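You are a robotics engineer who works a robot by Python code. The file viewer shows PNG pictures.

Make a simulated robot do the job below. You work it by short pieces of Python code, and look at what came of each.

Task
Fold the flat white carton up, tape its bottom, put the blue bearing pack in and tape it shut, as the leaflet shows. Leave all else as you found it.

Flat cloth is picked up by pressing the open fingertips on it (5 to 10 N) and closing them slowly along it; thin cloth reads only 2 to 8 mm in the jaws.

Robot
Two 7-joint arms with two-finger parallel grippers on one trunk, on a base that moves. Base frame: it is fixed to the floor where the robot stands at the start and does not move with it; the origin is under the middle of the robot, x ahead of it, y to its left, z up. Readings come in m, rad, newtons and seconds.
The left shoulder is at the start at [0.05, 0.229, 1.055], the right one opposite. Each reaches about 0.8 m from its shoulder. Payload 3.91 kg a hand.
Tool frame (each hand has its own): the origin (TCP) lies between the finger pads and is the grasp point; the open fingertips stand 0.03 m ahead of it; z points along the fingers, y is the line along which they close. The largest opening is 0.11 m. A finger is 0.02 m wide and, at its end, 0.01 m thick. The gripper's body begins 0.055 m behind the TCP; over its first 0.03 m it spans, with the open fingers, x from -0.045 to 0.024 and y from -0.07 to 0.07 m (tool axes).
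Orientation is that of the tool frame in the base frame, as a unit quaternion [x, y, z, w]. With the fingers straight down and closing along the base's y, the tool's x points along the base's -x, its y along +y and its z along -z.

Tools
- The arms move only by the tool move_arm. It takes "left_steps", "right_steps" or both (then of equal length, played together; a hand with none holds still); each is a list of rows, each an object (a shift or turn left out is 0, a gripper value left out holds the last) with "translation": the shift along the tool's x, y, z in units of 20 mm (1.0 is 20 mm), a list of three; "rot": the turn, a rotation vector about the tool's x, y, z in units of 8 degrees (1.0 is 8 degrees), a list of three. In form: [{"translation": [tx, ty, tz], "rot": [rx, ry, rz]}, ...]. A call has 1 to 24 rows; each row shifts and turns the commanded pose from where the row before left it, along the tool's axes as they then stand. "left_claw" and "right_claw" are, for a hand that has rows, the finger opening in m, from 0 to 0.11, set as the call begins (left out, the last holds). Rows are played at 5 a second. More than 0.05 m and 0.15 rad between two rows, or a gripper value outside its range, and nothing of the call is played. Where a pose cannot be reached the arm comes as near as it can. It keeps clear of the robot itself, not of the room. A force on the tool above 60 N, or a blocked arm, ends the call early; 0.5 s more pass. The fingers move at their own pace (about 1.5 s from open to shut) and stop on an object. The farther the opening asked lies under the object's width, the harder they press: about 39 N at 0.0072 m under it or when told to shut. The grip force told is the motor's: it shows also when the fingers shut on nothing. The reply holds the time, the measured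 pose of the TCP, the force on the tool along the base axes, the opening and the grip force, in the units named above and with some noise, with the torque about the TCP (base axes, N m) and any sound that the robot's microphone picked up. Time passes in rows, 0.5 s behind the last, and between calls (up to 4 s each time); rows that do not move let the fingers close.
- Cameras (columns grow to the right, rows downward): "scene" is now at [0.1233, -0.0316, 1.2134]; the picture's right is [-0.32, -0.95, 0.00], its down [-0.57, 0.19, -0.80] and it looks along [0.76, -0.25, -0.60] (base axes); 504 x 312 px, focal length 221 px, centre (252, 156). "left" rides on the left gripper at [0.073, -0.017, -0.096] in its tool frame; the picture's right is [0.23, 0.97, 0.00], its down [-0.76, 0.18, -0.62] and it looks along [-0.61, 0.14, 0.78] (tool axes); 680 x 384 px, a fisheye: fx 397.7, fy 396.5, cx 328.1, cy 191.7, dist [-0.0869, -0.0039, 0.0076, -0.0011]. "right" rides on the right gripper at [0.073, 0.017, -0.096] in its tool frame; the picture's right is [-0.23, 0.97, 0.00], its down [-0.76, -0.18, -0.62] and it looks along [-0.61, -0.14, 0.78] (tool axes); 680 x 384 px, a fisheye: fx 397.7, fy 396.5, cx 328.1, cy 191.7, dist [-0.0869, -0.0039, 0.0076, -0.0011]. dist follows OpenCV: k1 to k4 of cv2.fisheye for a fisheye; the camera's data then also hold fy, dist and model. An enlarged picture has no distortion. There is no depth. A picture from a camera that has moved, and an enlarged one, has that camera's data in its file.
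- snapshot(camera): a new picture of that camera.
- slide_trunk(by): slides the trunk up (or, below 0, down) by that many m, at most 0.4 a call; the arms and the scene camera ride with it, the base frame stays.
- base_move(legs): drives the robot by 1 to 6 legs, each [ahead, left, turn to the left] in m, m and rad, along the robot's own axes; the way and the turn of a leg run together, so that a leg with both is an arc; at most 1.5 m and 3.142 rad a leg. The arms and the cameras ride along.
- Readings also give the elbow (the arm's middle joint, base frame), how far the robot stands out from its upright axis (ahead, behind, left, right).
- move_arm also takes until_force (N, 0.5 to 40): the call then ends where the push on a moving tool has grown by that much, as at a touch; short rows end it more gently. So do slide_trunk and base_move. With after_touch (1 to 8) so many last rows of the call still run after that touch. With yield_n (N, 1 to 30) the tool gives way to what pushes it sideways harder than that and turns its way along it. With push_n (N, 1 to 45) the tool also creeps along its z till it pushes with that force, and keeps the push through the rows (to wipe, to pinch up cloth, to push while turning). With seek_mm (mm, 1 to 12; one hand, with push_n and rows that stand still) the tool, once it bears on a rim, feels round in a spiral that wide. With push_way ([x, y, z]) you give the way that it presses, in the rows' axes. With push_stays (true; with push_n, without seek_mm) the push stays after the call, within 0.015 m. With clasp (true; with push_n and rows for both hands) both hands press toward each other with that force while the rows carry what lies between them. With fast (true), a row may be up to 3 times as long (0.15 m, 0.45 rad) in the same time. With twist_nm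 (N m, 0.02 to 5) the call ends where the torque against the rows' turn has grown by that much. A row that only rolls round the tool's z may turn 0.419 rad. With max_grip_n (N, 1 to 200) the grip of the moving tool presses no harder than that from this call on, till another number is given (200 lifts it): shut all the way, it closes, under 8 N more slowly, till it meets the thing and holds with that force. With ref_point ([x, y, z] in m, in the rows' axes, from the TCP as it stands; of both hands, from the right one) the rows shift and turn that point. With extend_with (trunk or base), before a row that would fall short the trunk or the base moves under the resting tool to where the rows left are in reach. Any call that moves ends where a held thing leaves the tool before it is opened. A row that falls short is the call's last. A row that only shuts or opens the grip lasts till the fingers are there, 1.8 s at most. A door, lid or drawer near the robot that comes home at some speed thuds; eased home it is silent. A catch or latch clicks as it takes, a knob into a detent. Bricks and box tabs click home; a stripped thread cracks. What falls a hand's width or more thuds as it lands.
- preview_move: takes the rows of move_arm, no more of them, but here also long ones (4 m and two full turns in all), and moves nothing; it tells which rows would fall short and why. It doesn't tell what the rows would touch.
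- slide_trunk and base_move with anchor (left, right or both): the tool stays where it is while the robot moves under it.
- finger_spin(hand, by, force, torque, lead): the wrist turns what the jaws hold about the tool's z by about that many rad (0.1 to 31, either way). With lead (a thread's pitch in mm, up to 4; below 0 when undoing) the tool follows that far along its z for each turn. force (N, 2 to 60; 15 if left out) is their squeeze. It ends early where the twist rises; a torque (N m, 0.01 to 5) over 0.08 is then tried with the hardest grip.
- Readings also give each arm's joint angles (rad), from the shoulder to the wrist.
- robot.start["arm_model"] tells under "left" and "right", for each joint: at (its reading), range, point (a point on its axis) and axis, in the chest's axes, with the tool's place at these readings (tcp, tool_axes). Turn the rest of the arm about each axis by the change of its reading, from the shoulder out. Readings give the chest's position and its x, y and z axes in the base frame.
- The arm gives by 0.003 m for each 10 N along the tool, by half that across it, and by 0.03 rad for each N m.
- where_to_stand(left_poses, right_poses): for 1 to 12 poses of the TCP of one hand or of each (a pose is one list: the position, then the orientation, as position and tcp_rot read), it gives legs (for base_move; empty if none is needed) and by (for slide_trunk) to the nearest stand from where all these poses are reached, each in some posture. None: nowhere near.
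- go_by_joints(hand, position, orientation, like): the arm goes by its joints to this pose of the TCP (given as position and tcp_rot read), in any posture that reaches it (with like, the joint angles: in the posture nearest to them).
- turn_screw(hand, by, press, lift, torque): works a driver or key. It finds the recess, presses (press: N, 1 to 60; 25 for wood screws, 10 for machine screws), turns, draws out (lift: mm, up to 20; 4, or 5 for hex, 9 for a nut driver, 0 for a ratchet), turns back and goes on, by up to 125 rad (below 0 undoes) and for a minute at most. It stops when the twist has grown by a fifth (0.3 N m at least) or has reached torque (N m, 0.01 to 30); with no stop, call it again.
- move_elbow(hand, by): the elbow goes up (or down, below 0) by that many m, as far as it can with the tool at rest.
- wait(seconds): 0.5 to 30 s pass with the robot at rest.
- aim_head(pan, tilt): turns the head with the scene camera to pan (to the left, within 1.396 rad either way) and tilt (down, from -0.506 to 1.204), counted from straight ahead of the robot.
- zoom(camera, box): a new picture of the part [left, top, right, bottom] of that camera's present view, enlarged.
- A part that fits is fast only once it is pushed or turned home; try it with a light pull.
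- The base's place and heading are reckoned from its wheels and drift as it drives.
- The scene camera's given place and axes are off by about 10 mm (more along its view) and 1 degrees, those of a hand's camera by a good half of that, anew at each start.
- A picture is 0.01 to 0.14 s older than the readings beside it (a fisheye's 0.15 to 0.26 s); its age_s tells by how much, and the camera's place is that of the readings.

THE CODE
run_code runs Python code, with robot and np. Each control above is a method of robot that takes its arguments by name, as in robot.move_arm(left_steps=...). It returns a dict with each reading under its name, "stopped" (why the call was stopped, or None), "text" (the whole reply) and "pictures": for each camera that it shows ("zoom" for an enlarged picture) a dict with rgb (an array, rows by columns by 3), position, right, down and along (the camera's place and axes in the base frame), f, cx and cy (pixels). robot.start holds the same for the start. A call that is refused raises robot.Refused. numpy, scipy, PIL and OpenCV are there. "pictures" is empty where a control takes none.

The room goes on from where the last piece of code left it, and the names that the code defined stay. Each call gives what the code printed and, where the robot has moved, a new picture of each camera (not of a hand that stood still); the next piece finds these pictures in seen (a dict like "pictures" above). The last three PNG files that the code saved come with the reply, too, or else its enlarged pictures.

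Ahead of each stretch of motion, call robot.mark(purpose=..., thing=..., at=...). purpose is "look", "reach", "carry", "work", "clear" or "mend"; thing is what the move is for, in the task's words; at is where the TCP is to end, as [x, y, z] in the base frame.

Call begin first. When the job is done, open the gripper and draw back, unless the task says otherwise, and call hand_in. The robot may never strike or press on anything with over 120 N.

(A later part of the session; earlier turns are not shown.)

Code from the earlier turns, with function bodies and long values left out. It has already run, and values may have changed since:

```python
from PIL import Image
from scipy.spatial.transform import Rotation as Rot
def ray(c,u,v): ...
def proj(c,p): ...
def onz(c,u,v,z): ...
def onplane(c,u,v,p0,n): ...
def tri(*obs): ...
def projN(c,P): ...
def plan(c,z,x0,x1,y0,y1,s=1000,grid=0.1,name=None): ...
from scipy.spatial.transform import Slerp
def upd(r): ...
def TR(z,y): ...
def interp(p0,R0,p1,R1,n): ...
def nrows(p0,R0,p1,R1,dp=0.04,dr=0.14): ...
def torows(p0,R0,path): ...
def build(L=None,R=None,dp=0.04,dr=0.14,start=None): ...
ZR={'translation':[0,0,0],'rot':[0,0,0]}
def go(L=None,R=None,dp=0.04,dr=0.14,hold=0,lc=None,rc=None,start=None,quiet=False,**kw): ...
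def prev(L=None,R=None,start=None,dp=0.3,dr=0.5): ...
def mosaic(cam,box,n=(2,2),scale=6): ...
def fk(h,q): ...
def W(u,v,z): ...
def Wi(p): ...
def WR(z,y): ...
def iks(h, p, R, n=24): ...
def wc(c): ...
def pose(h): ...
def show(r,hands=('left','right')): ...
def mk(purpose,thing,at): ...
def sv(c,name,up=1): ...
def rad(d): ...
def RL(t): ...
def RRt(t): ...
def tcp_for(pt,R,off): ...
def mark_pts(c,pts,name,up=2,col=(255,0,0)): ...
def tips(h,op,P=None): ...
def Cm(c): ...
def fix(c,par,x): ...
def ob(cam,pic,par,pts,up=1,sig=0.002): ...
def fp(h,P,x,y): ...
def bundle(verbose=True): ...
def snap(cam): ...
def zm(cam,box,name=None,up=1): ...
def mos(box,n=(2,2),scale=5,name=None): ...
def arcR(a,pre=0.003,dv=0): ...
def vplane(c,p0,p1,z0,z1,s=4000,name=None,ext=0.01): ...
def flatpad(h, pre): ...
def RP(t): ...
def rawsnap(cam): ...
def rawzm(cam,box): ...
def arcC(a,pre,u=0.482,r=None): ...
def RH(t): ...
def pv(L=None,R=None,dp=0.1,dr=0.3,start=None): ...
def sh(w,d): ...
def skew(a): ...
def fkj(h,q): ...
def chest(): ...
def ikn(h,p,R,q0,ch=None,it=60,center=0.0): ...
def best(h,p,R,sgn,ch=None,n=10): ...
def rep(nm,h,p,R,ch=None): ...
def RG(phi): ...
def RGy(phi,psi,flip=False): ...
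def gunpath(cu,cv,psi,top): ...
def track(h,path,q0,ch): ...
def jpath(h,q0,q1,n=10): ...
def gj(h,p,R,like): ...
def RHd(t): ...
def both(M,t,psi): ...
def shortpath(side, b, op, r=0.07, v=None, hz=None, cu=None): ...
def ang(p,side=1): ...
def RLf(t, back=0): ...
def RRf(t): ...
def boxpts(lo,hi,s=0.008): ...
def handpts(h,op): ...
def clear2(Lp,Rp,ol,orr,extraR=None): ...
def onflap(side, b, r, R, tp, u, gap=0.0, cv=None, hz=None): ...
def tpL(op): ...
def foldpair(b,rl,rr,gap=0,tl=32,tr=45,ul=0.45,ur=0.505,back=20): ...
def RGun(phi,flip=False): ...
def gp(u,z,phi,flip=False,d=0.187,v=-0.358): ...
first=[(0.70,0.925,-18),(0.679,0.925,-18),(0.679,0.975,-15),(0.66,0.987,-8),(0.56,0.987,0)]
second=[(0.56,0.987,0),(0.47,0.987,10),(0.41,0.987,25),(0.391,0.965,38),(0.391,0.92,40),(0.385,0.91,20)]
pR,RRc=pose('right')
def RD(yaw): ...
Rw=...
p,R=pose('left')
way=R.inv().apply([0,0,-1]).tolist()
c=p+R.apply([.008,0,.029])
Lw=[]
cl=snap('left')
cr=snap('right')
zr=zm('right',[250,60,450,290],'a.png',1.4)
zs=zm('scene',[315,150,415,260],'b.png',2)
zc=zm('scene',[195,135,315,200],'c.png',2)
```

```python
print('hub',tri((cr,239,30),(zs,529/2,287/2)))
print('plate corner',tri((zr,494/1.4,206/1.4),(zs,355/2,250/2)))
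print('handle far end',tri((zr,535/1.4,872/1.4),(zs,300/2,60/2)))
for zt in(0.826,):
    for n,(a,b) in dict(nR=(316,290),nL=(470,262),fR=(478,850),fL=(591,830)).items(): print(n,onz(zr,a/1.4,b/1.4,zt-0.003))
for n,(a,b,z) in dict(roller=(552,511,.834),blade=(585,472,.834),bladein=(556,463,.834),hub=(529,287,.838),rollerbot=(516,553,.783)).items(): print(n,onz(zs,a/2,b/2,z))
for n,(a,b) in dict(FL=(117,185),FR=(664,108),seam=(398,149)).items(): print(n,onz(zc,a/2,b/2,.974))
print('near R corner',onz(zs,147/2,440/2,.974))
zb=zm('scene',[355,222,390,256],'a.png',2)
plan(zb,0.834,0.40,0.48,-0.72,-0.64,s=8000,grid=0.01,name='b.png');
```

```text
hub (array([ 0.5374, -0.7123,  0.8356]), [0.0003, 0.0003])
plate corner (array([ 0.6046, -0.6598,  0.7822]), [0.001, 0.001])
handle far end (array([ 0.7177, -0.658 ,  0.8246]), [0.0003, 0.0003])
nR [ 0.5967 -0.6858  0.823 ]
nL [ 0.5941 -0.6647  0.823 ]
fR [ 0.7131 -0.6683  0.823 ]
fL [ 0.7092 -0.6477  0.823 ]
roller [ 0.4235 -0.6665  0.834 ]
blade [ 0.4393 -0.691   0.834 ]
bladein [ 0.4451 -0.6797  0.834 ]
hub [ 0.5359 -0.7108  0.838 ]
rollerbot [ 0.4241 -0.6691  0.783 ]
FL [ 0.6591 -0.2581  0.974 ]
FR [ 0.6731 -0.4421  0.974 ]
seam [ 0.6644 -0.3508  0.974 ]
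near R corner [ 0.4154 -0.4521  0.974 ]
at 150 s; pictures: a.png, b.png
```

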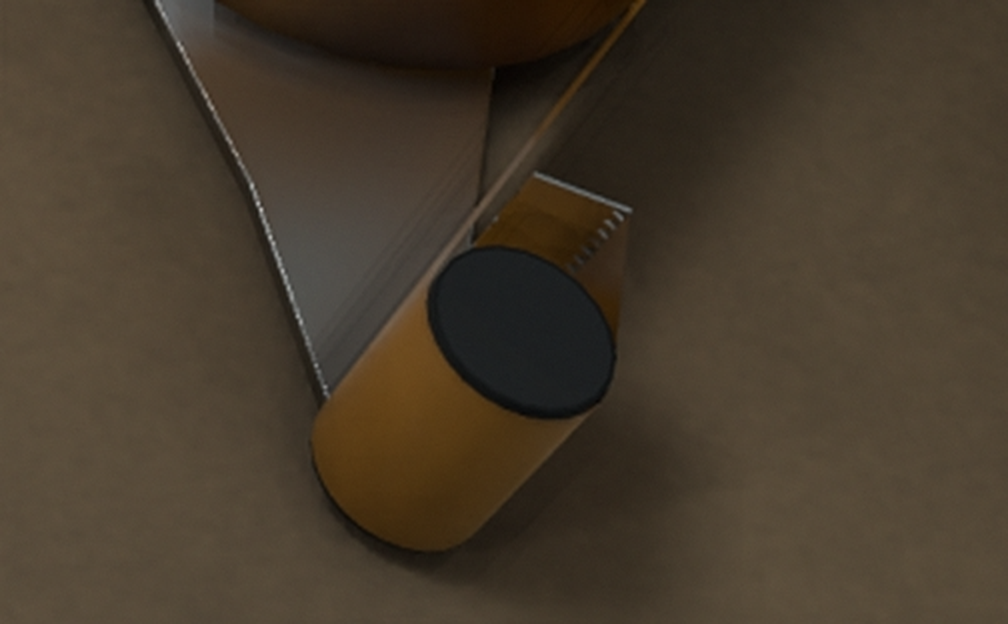

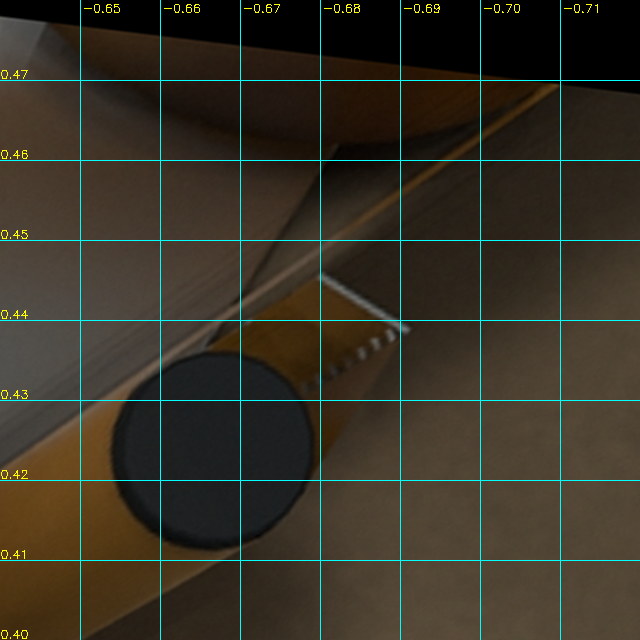

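```python
GP=np.array([0.617,-0.672,0.816]); GR=RD(8.5)
mk('reach','tape dispenser',GP)
r=go(R=[(GP+[-0.005,0,0.05],GR),(GP,GR)],rc=0.05,dp=0.02,hold=1,quiet=True)
r=upd(robot.move_arm(right_steps=[ZR]*2,right_claw=0.0,max_grip_n=200)); show(r,('right',))
GPm=pose('right')
zs=zm('scene',[315,150,415,260],'b.png',2)
for n,(a,b,z) in dict(roller=(552,511,.832),hub=(529,287,.8356)).items(): print(n,onz(zs,a/2,b/2,z))
```

```text
t 153.6 stopped: None
right [ 0.6163 -0.6722  0.8162] z [ 0.002 -0.    -1.   ] y [-0.15   0.989 -0.   ] F [-2.2  0.8  3.7] T [ 0.03  0.12 -0.05] open 0.022 grip 38.9
    q [ 0.75  0.62 -0.92  1.    0.98 -1.31  0.09] elbow [ 0.33 -0.72  1.09]
  >> right joints allow a turn about the tool's z of: [3.665, -3.142]
roller [ 0.4241 -0.6678  0.832 ]
hub [ 0.5372 -0.7126  0.8356]
at 154 s; pictures: scene, right, b.png
```

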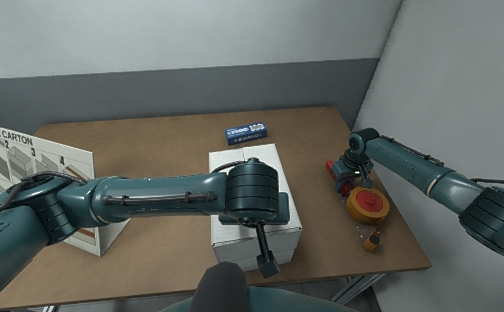

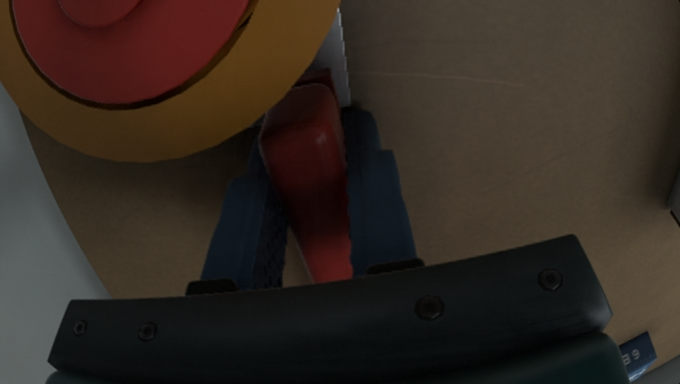

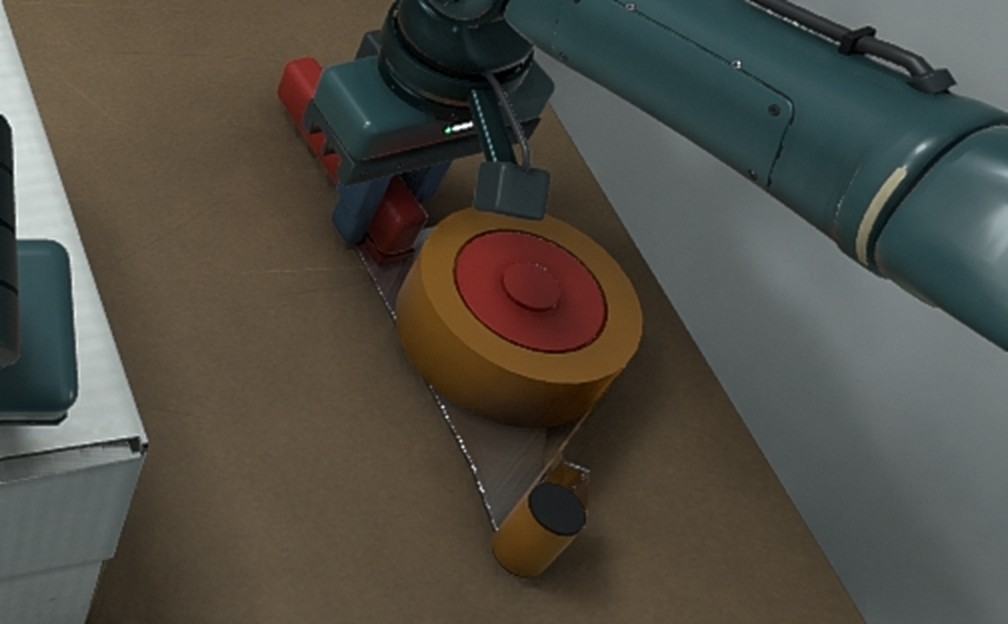

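```python
p,R=GPm
ROL=R.inv().apply(np.r_[onz(zs,557/2,509/2,.832)[:2],0.807]-p); BLD=R.inv().apply(np.r_[onz(zs,590/2,470/2,.832)[:2],0.807]-p); print(ROL,BLD)
def RK(phi,yaw=3.3): return Rot.from_euler('z',rad(yaw))*RGun(phi,True)
def gk(pt,phi,yaw=3.3): R=RK(phi,yaw); return np.array(pt,float)-R.apply(ROL),R
stage=gk([0.63,-0.52,0.97],0)
sl=Slerp([0,1],Rot.concatenate([R,stage[1]]))
Rw=[(p+[0,0,0.03],R),(p+[0,0,0.12],sl(0.15)),(p*0.5+stage[0]*0.5+[0,-0.03,0.06],sl(0.55)),stage]
for q,Q in Rw: print(q,q+Q.apply(ROL))
print(pv(R=Rw))
mk('carry','tape dispenser',stage[0])
r=go(R=Rw,dp=0.03,dr=0.13,hold=3); show(r,('left',))
zs=zm('scene',[290,60,440,210],'b.png',2)
```

```text
[0.1892 0.0303 0.0088] [0.1772 0.0035 0.0088]
[ 0.6163 -0.6722  0.8462] [ 0.4247 -0.6706  0.837 ]
[ 0.6163 -0.6722  0.9362] [ 0.4309 -0.698   0.8942]
[ 0.6385 -0.6296  1.0477] [ 0.5118 -0.682   0.9135]
[ 0.6607 -0.5271  1.1592] [ 0.63 -0.52  0.97]
every row is in reach [n=10]
t 158.1 stopped: None
right [ 0.6651 -0.5267  1.1583] z [-0.061  0.998  0.001] y [-0.998 -0.061  0.006] F [-0.9  0.1 -4.4] T [-0.05  0.08  0.  ] open 0.022 grip 39.0
    q [ 0.91  0.47 -0.32  0.91  2.14 -1.68 -1.38] elbow [ 0.38 -0.69  1.12]
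  >> right joints allow a turn about the tool's z of: [4.538, -1.571]
t 158.1 stopped: None
left [ 0.4366 -0.3581  1.0037] z [ 0.34  -0.042 -0.939] y [ 0.122  0.992 -0.   ] F [-1.   0.8 18.7] T [0.   0.03 0.1 ] open 0.0517 grip 0.1
    q [ 1.08  0.19 -1.48  2.04  0.77 -1.79  1.58] elbow [ 0.42 -0.06  1.13]
  >> right joints allow a turn about the tool's z of: [4.538, -1.571]
at 158 s; pictures: scene, right, b.png
```

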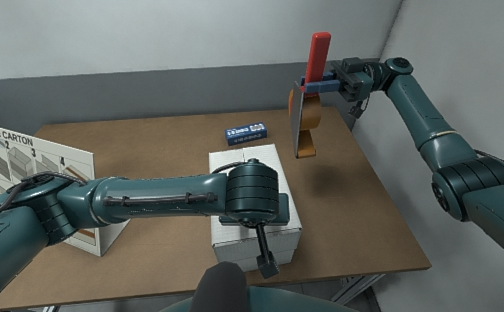

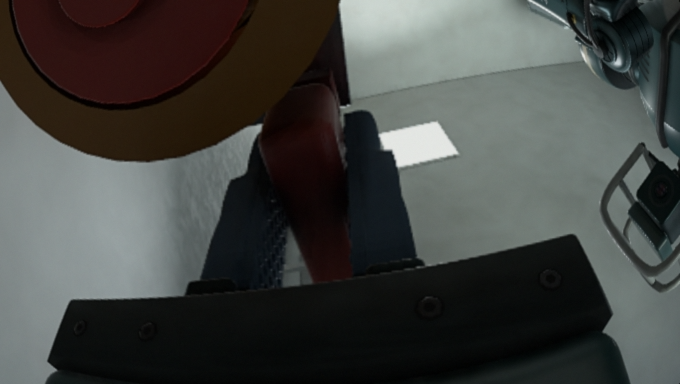

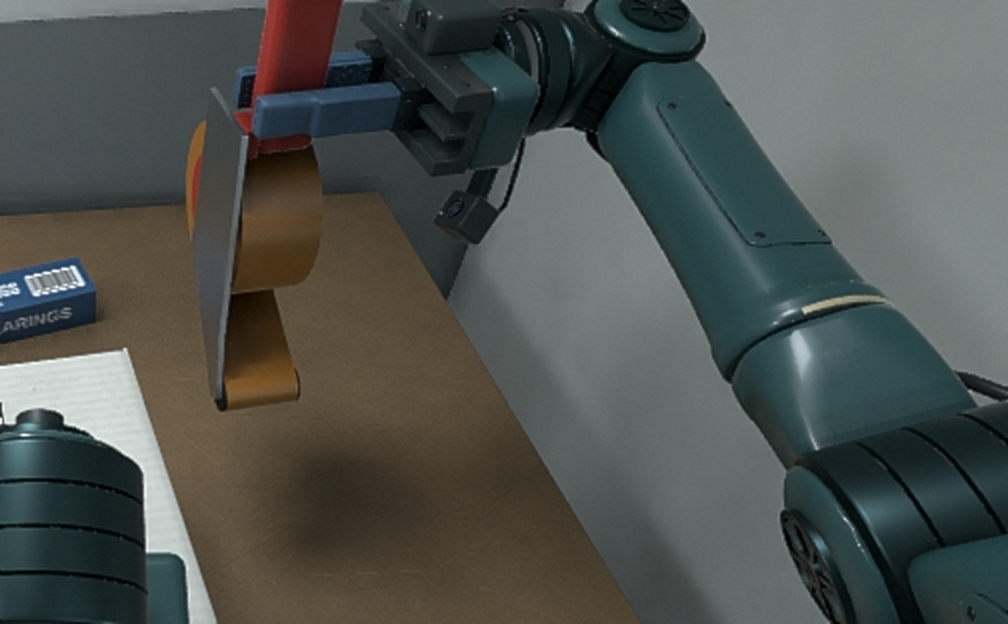

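```python
def rollerpts():
    p,R=pose('right'); return [p+R.apply(ROL+[0.0125*np.cos(a),0.0125*np.sin(a),s]) for a in np.linspace(0,2*np.pi,13) for s in(-.024,.024)]
zs=zm('scene',[280,125,335,170]); mark_pts(zs,rollerpts(),'a.png')
mk('carry','tape dispenser',pose('right')[0]+[0.045,0,0])
r=upd(robot.base_move(legs=[[0.045,0,0]],anchor='left')); show(r); print(chest())
cl=snap('left'); zc=zm('scene',[195,140,315,205],'c.png',2)
```

```text
t 159.7 stopped: None
left [ 0.4364 -0.3576  1.0037] z [ 0.342 -0.044 -0.939] y [ 0.123  0.992 -0.002] F [ 0.6  0.  17.8] T [ 0.04 -0.03  0.13] open 0.0517 grip 0.3
    q [ 1.03  0.16 -1.52  2.15  0.73 -1.88  1.69] elbow [ 0.46 -0.07  1.12]
right [ 0.7086 -0.5272  1.1571] z [-0.061  0.998  0.001] y [-0.998 -0.061  0.006] F [-0.1 -0.4 -4.4] T [-0.01  0.06 -0.06] open 0.022 grip 39.0
    q [ 0.91  0.47 -0.32  0.91  2.14 -1.68 -1.38] elbow [ 0.42 -0.69  1.12]
(array([ 0.139 , -0.3295,  1.2762]), array([[ 1.    , -0.0051, -0.0006],
       [ 0.0051,  1.    , -0.0001],
       [ 0.0006,  0.0002,  1.    ]]))
at 160 s; pictures: scene, right, a.png, c.png
```

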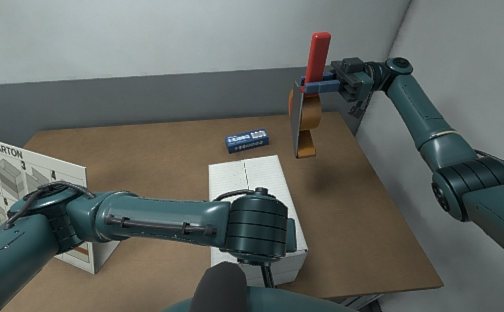

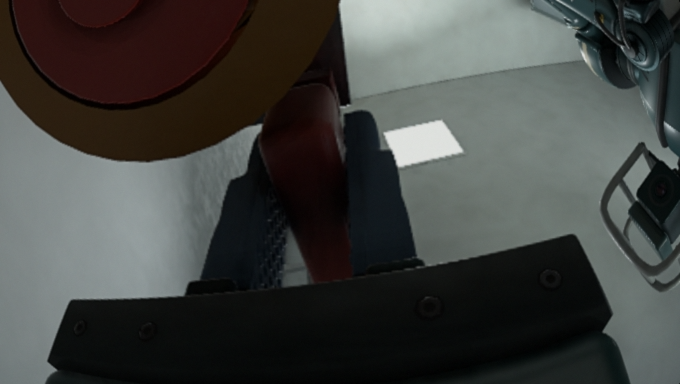

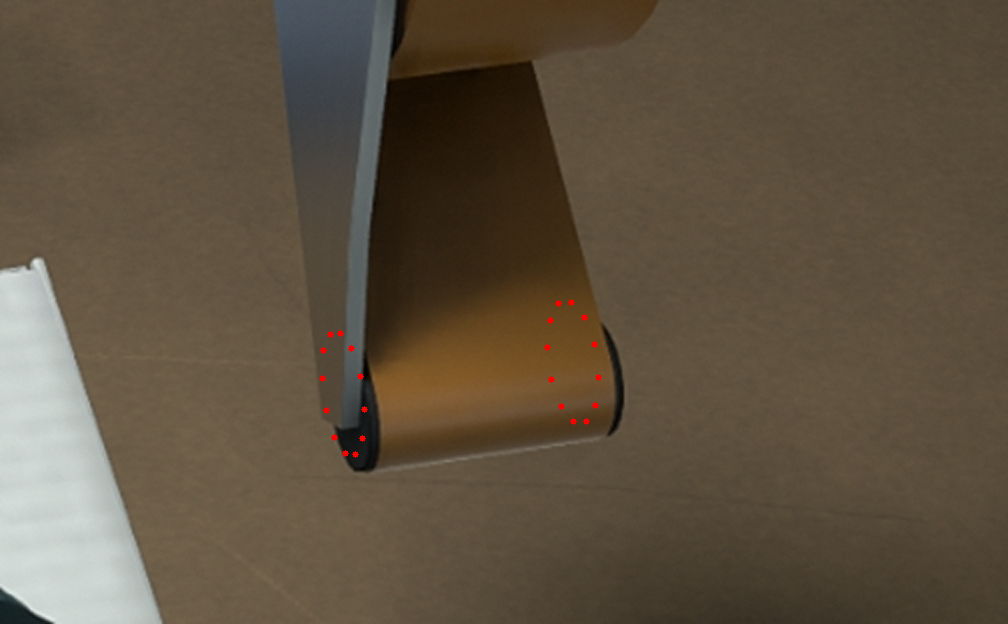

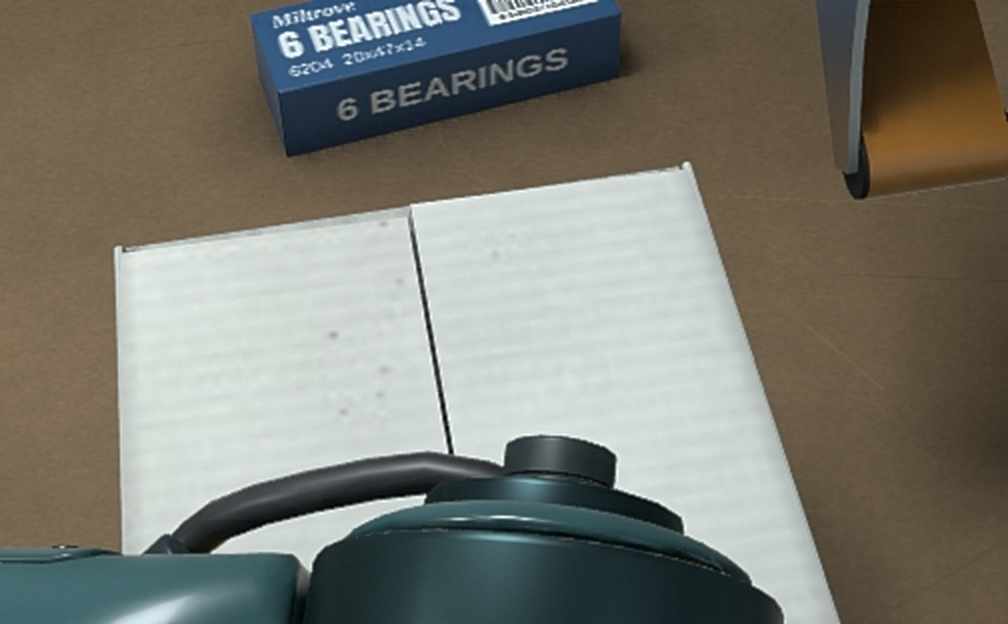

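```python
ROL=ROL+[0.001,0,-0.003]
for n,(a,b) in dict(FL=(115,247),FR=(691,163),seam=(411,207),seam2=(451,452)).items(): print(n,onz(zc,a/2,b/2,.974))
def rol(): p,R=pose('right'); return p+R.apply(ROL)
sv0=onz(zc,411/2,207/2,.974); 
def seamv(u): return sv0[1]+np.tan(rad(2.9))*(u-sv0[0])
Rw=[gk([0.70,-0.47,0.955],-3),gk([0.70,-0.40,0.925],-5),gk([0.692,seamv(0.692),0.916],-5)]
print(pv(R=Rw))
mk('carry','tape dispenser',Rw[-1][0])
r=go(R=Rw,dp=0.025,hold=3); print(rol())
mk('work','tape',gk([0.678,seamv(0.678),0.916],-5)[0])
r=go(R=[gk([0.668,seamv(0.668),0.916],-5)],dp=0.002,until_force=4); print(rol()); show(r,('left',))
zc=zm('scene',[195,120,315,205],'c.png',2)
```

```text
FL [ 0.6594 -0.2579  0.974 ]
FR [ 0.6728 -0.4425  0.974 ]
seam [ 0.6648 -0.3509  0.974 ]
seam2 [ 0.5696 -0.3535  0.974 ]
every row is in reach [n=3]
t 162.9 stopped: None
right [ 0.7406 -0.3523  1.1037] z [-0.058  0.998 -0.005] y [-0.995 -0.057  0.085] F [-0.1  0.2 -4. ] T [-0.06  0.04 -0.01] open 0.022 grip 38.9
    q [ 0.96  0.14 -0.46  0.72  2.01 -1.44 -1.45] elbow [ 0.46 -0.59  1.11]
  >> right joints allow a turn about the tool's z of: [4.538, -1.571]
[ 0.6941 -0.3501  0.9167]
t 164.9 stopped: stopped in row 8 (right hand): the force on the tool changed by as much as was asked; the commanded pose now lies on the row's line, as far along as the tool got
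right [ 0.7296 -0.354   1.1041] z [-0.055  0.998  0.003] y [-0.996 -0.055  0.064] F [ 2.5 -0.4 -4.4] T [-0.05 -0.39  0.02] open 0.022 grip 39.6
    q [ 0.9   0.16 -0.44  0.82  2.01 -1.42 -1.44] elbow [ 0.45 -0.59  1.1 ]
  >> right joints allow a turn about the tool's z of: [4.538, -1.571]
  >> stopped in row 8 (right hand): the force on the tool changed by as much as was asked; the commanded pose now lies on the row's line, as far along as the tool got
[ 0.6869 -0.35    0.9162]
t 164.9 stopped: stopped in row 8 (right hand): the force on the tool changed by as much as was asked; the commanded pose now lies on the row's line, as far along as the tool got
left [ 0.4364 -0.3572  1.0037] z [ 0.34  -0.044 -0.939] y [ 0.125  0.992 -0.002] F [ 0.4 -0.6 18.7] T [-0.   -0.01  0.1 ] open 0.0517 grip 0.6
    q [ 1.03  0.16 -1.52  2.15  0.73 -1.88  1.69] elbow [ 0.45 -0.07  1.12]
  >> right joints allow a turn about the tool's z of: [4.538, -1.571]
  >> stopped in row 8 (right hand): the force on the tool changed by as much as was asked; the commanded pose now lies on the row's line, as far along as the tool got
at 165 s; pictures: scene, right, c.png
```

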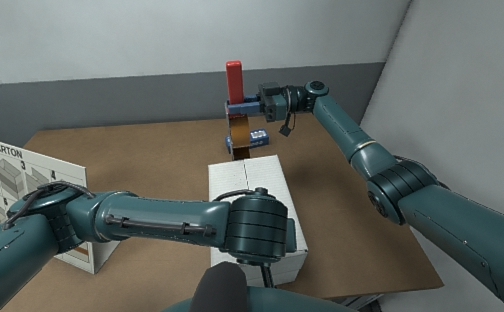

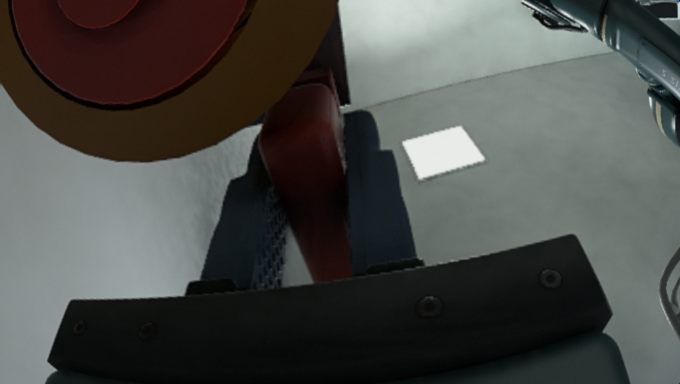

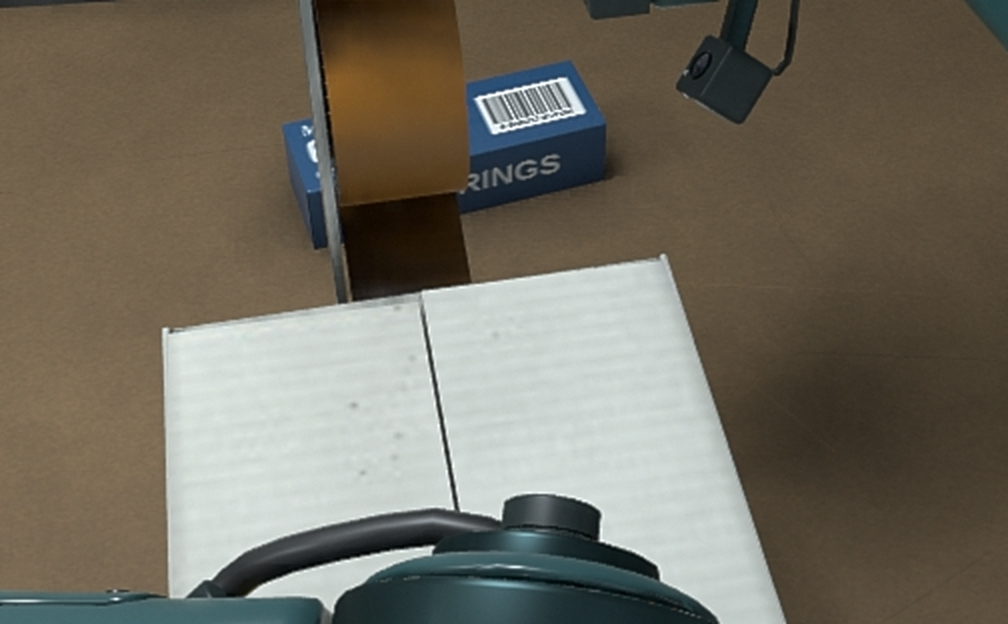

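```python
p,R=pose('right'); way=R.inv().apply(Rot.from_euler('z',rad(4)).apply([-1,0,0])).tolist()
mk('work','tape',p+[0,0,0.036])
r=go(R=[(p,R),(p,R),(p+[0,-0.003,0.036],R)],dp=0.006,hold=2,push_n=4,push_way=way); print(rol()); show(r,('left',))
zc=zm('scene',[195,120,315,205],'c.png',2)
```

```text
t 167.4 stopped: None
right [ 0.7293 -0.356   1.139 ] z [-0.054  0.999  0.006] y [-0.996 -0.055  0.067] F [ 3.8  0.6 -4.3] T [-0.01 -0.67  0.09] open 0.022 grip 39.0
    q [ 0.92  0.18 -0.43  0.91  2.   -1.4  -1.33] elbow [ 0.45 -0.6   1.11]
  >> right joints allow a turn about the tool's z of: [4.538, -1.745]
  >> heard: rip, rip
[ 0.6861 -0.3513  0.9512]
t 167.4 stopped: None
left [ 0.4364 -0.3572  1.0037] z [ 0.342 -0.043 -0.939] y [0.126 0.992 0.001] F [-0.7 -0.4 19. ] T [ 0.03 -0.02  0.01] open 0.0517 grip 0.1
    q [ 1.03  0.16 -1.52  2.15  0.73 -1.88  1.69] elbow [ 0.45 -0.07  1.12]
  >> right joints allow a turn about the tool's z of: [4.538, -1.745]
  >> heard: rip, rip
at 167 s; pictures: scene, right, c.png
```

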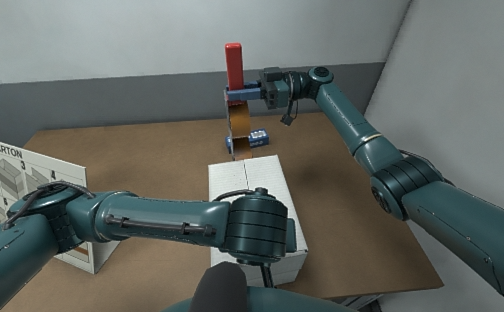

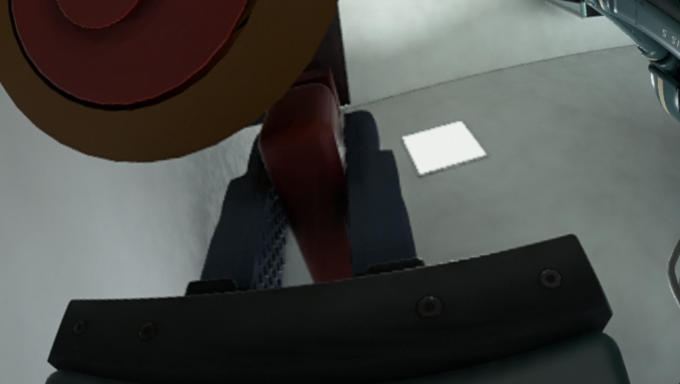

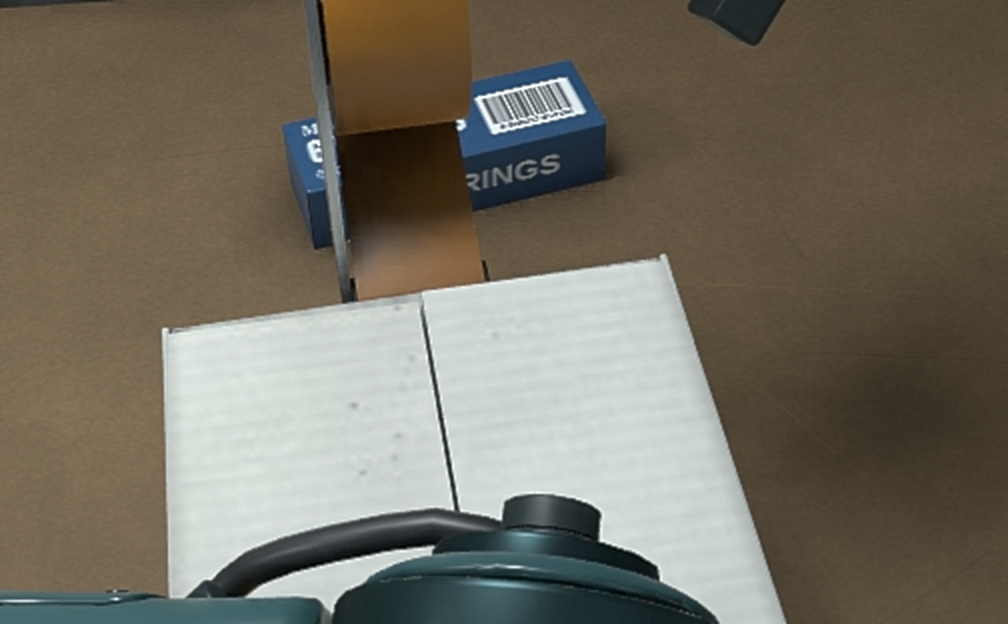

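```python
r0=rol(); dv=r0[1]-seamv(r0[0]); print(dv)
def rp(u,z,phi): return gk([u,seamv(u)-0.0015,z],phi)
Rw=[rp(0.686,0.962,-4),rp(0.686,0.9725,-4),rp(0.6855,0.978,-3.5),rp(0.683,0.983,-3),rp(0.678,0.9855,-2),rp(0.668,0.9855,0),rp(0.65,0.9855,3),rp(0.63,0.9855,6),rp(0.61,0.9855,8)]
mk('work','tape',Rw[-1][0])
r=go(R=Rw,dp=0.012,hold=3); print(rol()); show(r,('left',))
zc=zm('scene',[195,120,315,205],'c.png',2); sv(snap('left'),'a.png')
```

```text
-0.0015643746468385622
t 171.2 stopped: None
right [ 0.6142 -0.3608  1.1813] z [-0.058  0.998 -0.005] y [-0.992 -0.059 -0.115] F [ 0.8  0.3 -4.4] T [-0.02  0.13 -0.01] open 0.022 grip 39.3
    q [ 0.62  0.36 -0.38  1.64  1.95 -1.24 -1.14] elbow [ 0.38 -0.65  1.05]
  >> right joints allow a turn about the tool's z of: [4.712, -1.92]
[ 0.6057 -0.3565  0.9888]
t 171.2 stopped: None
left [ 0.4363 -0.3571  1.0037] z [ 0.344 -0.043 -0.938] y [0.126 0.992 0.001] F [-1.  -0.4 17.9] T [ 0.01 -0.02  0.  ] open 0.0517 grip 0.3
    q [ 1.03  0.16 -1.52  2.15  0.73 -1.88  1.69] elbow [ 0.45 -0.07  1.12]
  >> right joints allow a turn about the tool's z of: [4.712, -1.92]
at 171 s; pictures: scene, right, c.png, a.png
```

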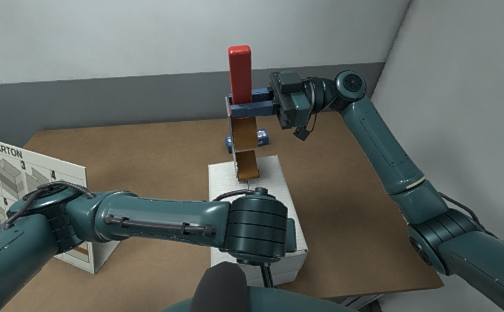

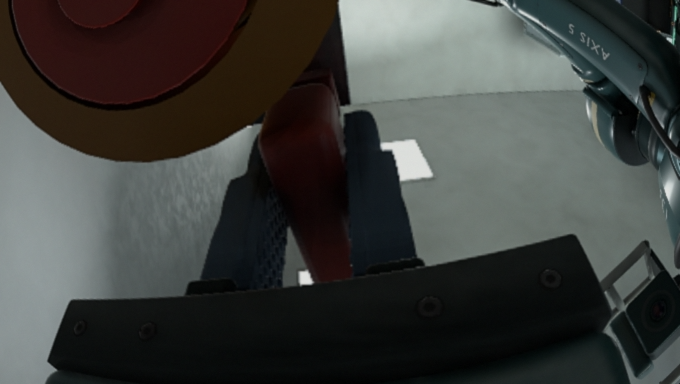

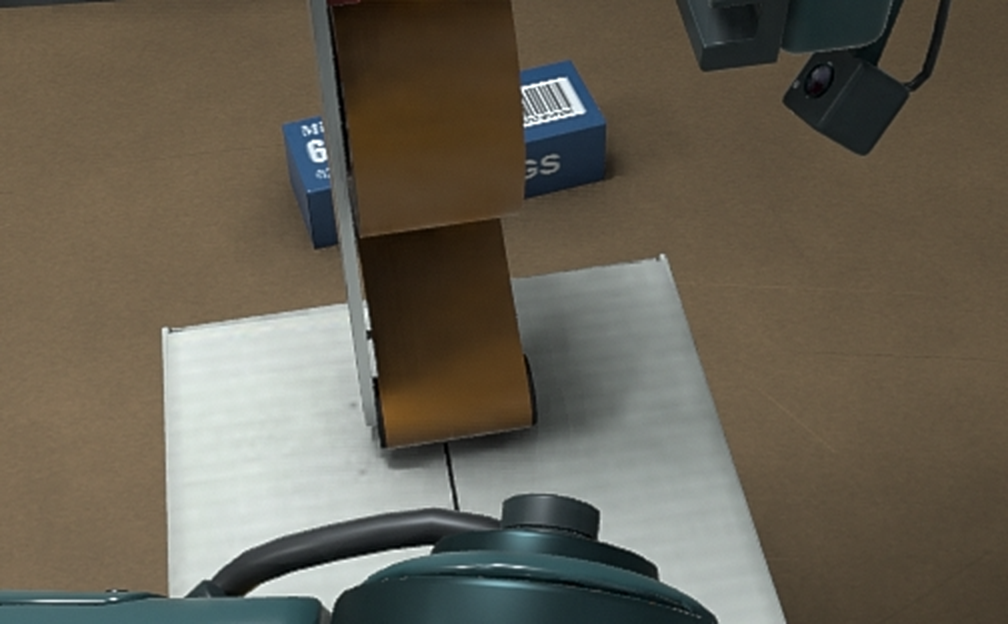

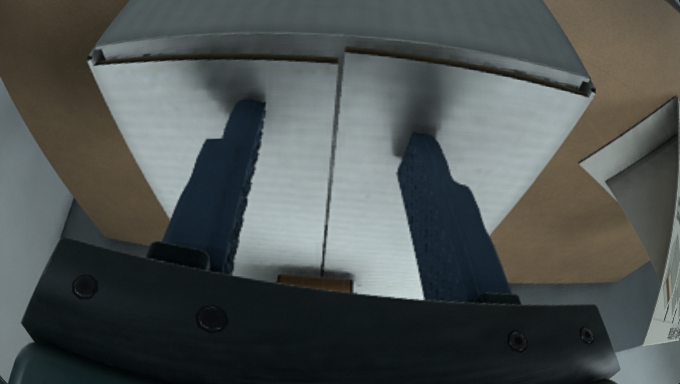

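```python
mk('look','tape',pose('right')[0])
r=upd(robot.aim_head(pan=-0.75,tilt=0.75))
sn=snap('scene'); print(sn['position']); c=proj(sn,[0.65,-0.35,0.98]); print(c)
zc=zm('scene',[c[0]-45,c[1]-35,c[0]+45,c[1]+35],'c.png',2)
zl=zm('left',[265,245,375,300],'a.png')
```

```text
[ 0.2467 -0.3904  1.4082]
[114.0653 217.3058]
at 173 s; pictures: scene, c.png, a.png
```

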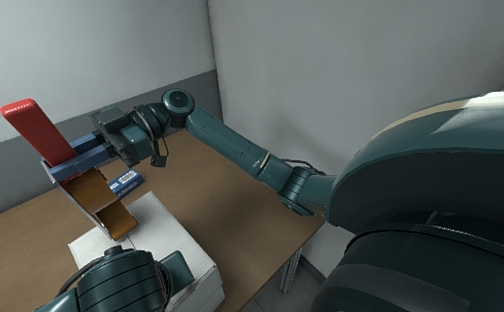

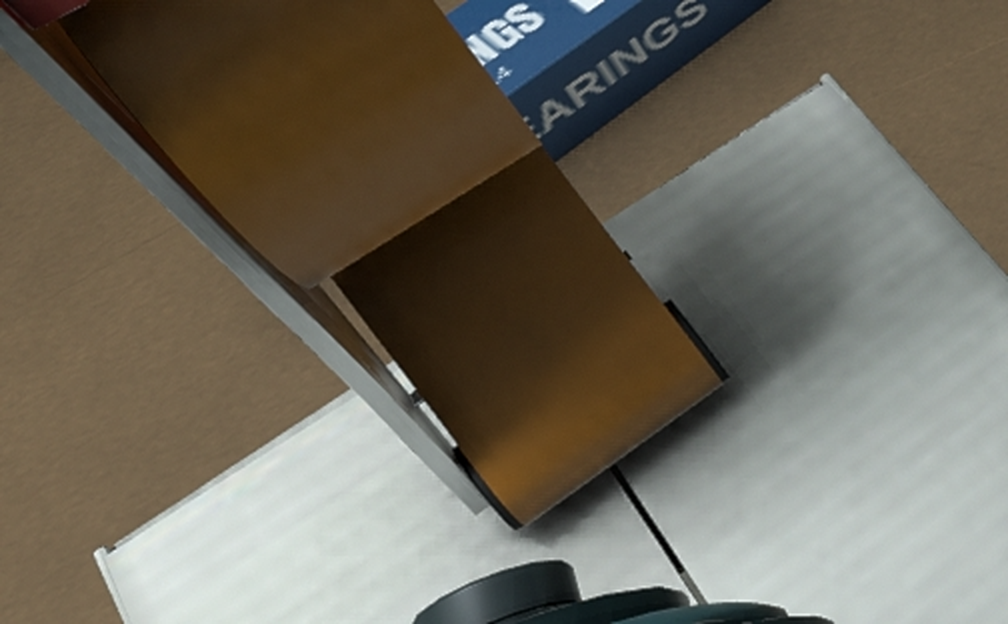

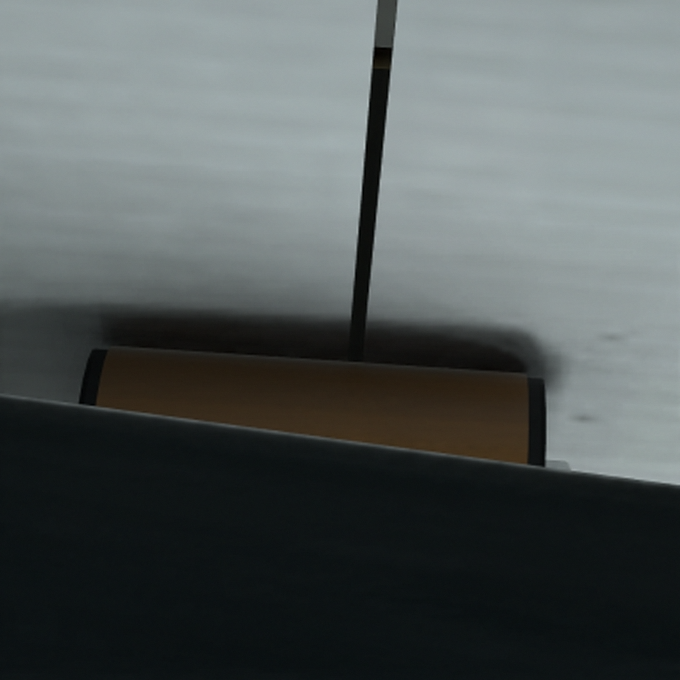

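```python
pts=[np.array([u,seamv(u)-0.002+s,0.9752]) for u in np.arange(0.61,0.668,0.008) for s in(-.024,.024)]
mark_pts(zc,pts,'a.png')
import glob,os
fs=sorted(glob.glob('*right*.png'))[-6:]; print(fs)
ims=[np.array(Image.open(f).convert('RGB'))[0:170,0:340] for f in fs]
ims=[np.clip(i.astype(float)*2.2,0,255).astype(np.uint8) for i in ims]
Image.fromarray(np.vstack([np.hstack(ims[:3]),np.hstack(ims[3:])])).resize((1530,510)).save('b.png')
```

```text
[]
Traceback (most recent call last):
  File "code90", line 8, in <module>
    Image.fromarray(np.vstack([np.hstack(ims[:3]),np.hstack(ims[3:])])).resize((1530,510)).save('b.png')
                               ~~~~~~~~~^^^^^^^^^
ValueError: need at least one array to concatenate
at 173 s; pictures: a.png
```

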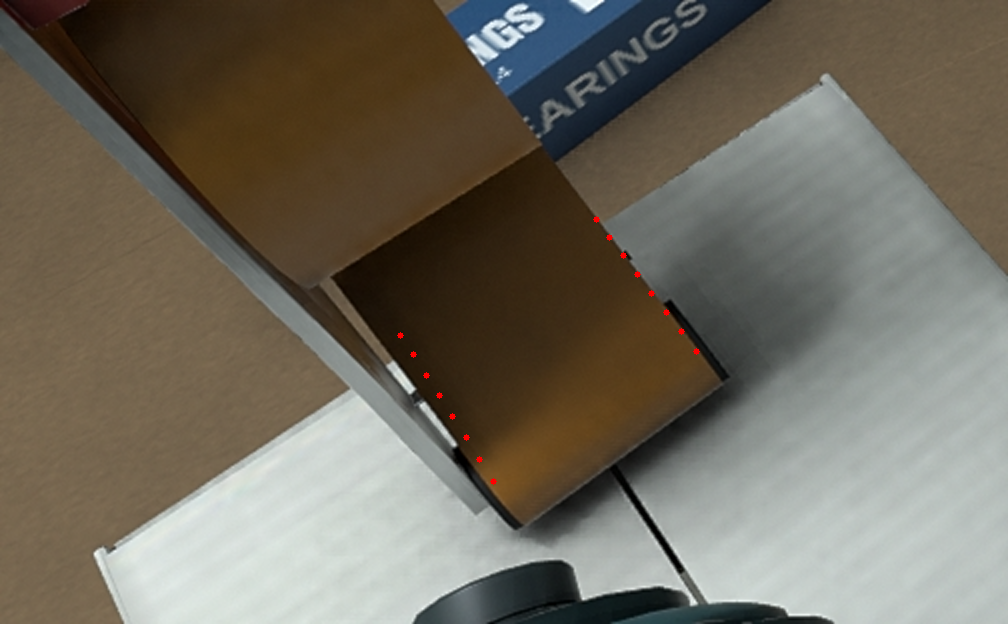

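```python
p,R=pose('right')
mk('look','tape',p+[-0.005,0,0.025])
r=go(R=[(p+[-0.005,0,0.025],R)],dp=0.008,hold=2); print(rol())
sn=snap('scene'); c=proj(sn,[0.64,-0.35,0.99])
zc=zm('scene',[c[0]-45,c[1]-35,c[0]+45,c[1]+35],'c.png',2)
zl=zm('left',[265,245,375,300],'a.png')
```

```text
t 173.9 stopped: None
right [ 0.6093 -0.3595  1.2059] z [-0.056  0.998 -0.006] y [-0.992 -0.057 -0.117] F [ 0.1  0.5 -3.6] T [ 0.01  0.11 -0.03] open 0.022 grip 39.0
    q [ 0.66  0.37 -0.38  1.69  1.95 -1.23 -1.06] elbow [ 0.38 -0.66  1.06]
  >> right joints allow a turn about the tool's z of: [4.538, -1.92]
[ 0.6012 -0.3552  1.0134]
at 174 s; pictures: scene, right, c.png, a.png
```

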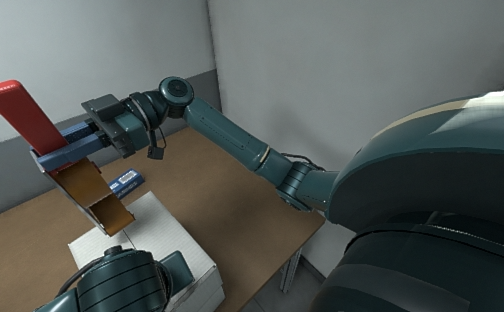

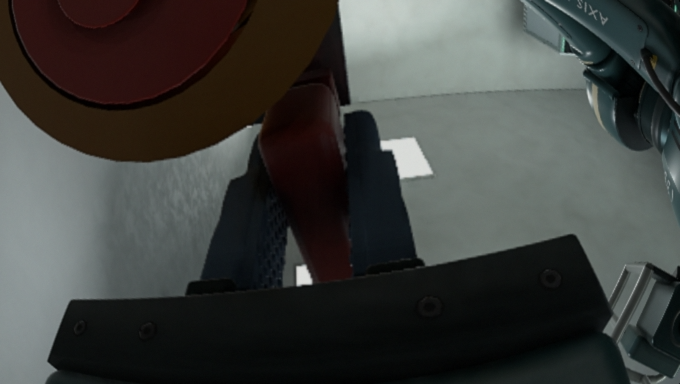

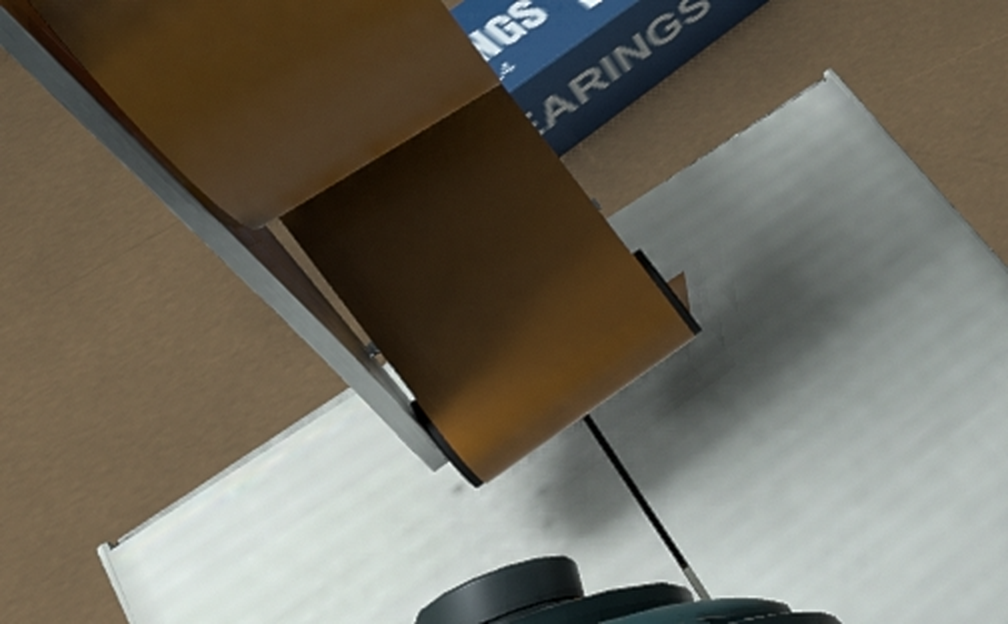

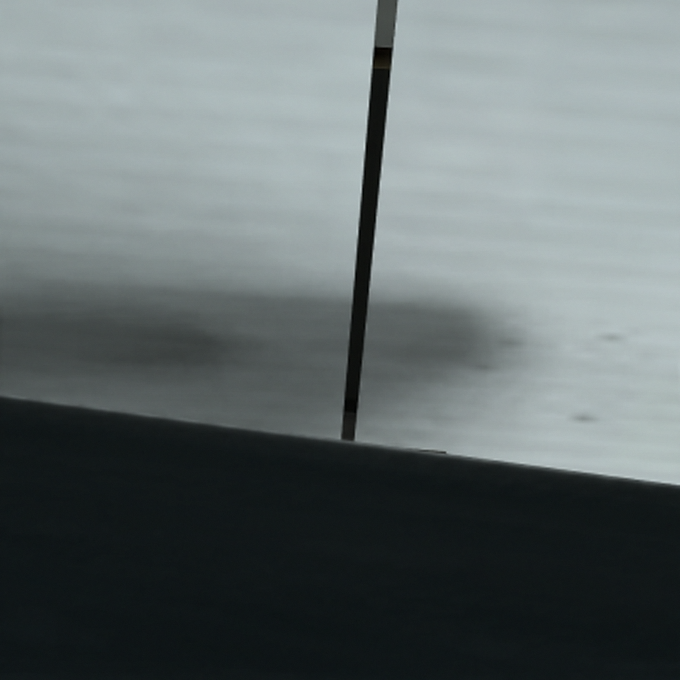

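```python
p,R=pose('right'); ax=R.apply([0,0,1])
e=rol()-ax*0.024
print('roller right end',e,'seen',onplane(zc,668/2,291/2,e,ax))
for a,b in((684,272),(690,312),(666,281)): print(onplane(zc,a/2,b/2,e,ax), onz(zc,a/2,b/2,0.975))
print('left cam corner',onz(zl,445,452,0.975), onplane(zl,445,452,rol()+ax*0.024,ax))
z2=zm('scene',[c[0]-12,c[1]-22,c[0]+32,c[1]+12],'c.png',2)
z3=zm('left',[305,270,365,310],'a.png')
```

```text
roller right end [ 0.6025 -0.3792  1.0135] seen [ 0.5193 -0.3834  1.1011]
[ 0.4225 -0.3883  1.2114] [ 0.6337 -0.3857  0.975 ]
[ 0.4877 -0.385   1.1296] [ 0.6213 -0.3821  0.975 ]
[ 0.4955 -0.3846  1.1302] [ 0.6343 -0.3814  0.975 ]
left cam corner [ 0.6221 -0.3398  0.975 ] [ 0.9017 -0.3149  0.8894]
at 174 s; pictures: c.png, a.png
```

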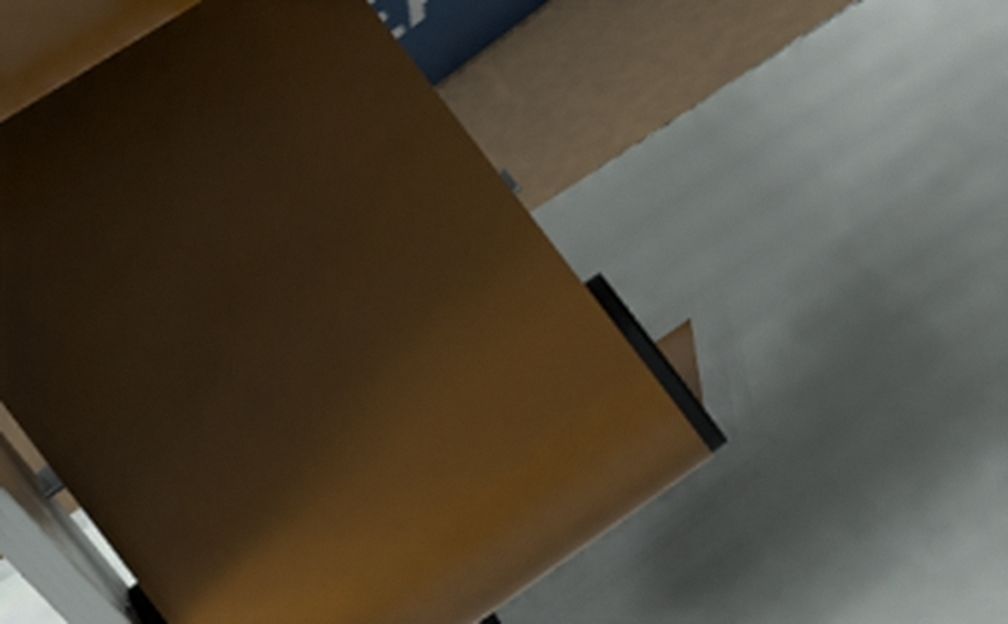

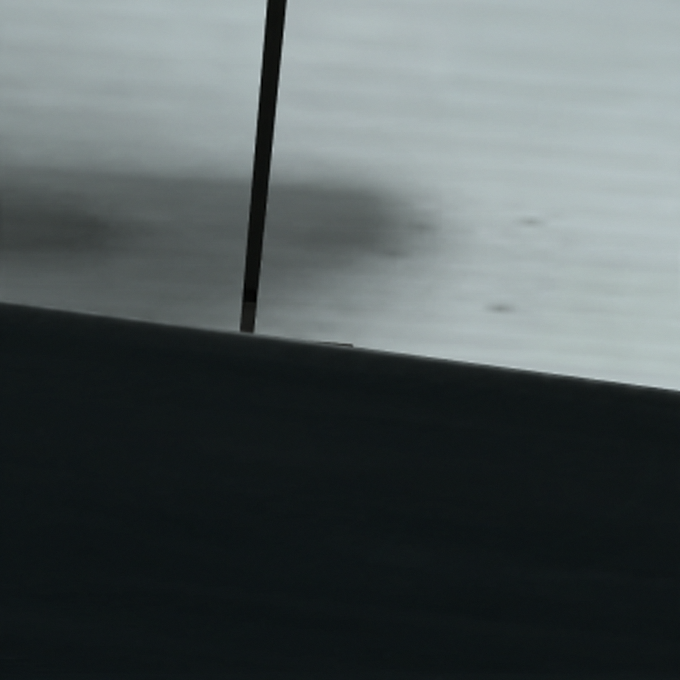

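```python
mk('mend','tape',gk([0.64,seamv(0.64),1.04],0)[0])
r=go(R=[gk([0.615,seamv(0.615),1.03],5),gk([0.64,seamv(0.64),1.045],0)],dp=0.008,hold=3); print(rol())
sn=snap('scene'); c=proj(sn,[0.64,-0.35,1.0])
zc=zm('scene',[c[0]-50,c[1]-35,c[0]+50,c[1]+35],'c.png',2)
zl=zm('left',[265,245,375,300],'a.png')
```

```text
t 176.6 stopped: None
right [ 0.6707 -0.3581  1.2366] z [-0.055  0.998  0.004] y [-0.998 -0.055 -0.004] F [ 0.1  0.1 -3.4] T [-0.06  0.11  0.02] open 0.022 grip 39.2
    q [ 0.86  0.29 -0.4   1.4   1.97 -1.29 -1.01] elbow [ 0.43 -0.64  1.1 ]
  >> right joints allow a turn about the tool's z of: [4.363, -1.92]
  >> heard: snap
[ 0.641  -0.3533  1.0463]
at 177 s; pictures: scene, right, c.png, a.png
```

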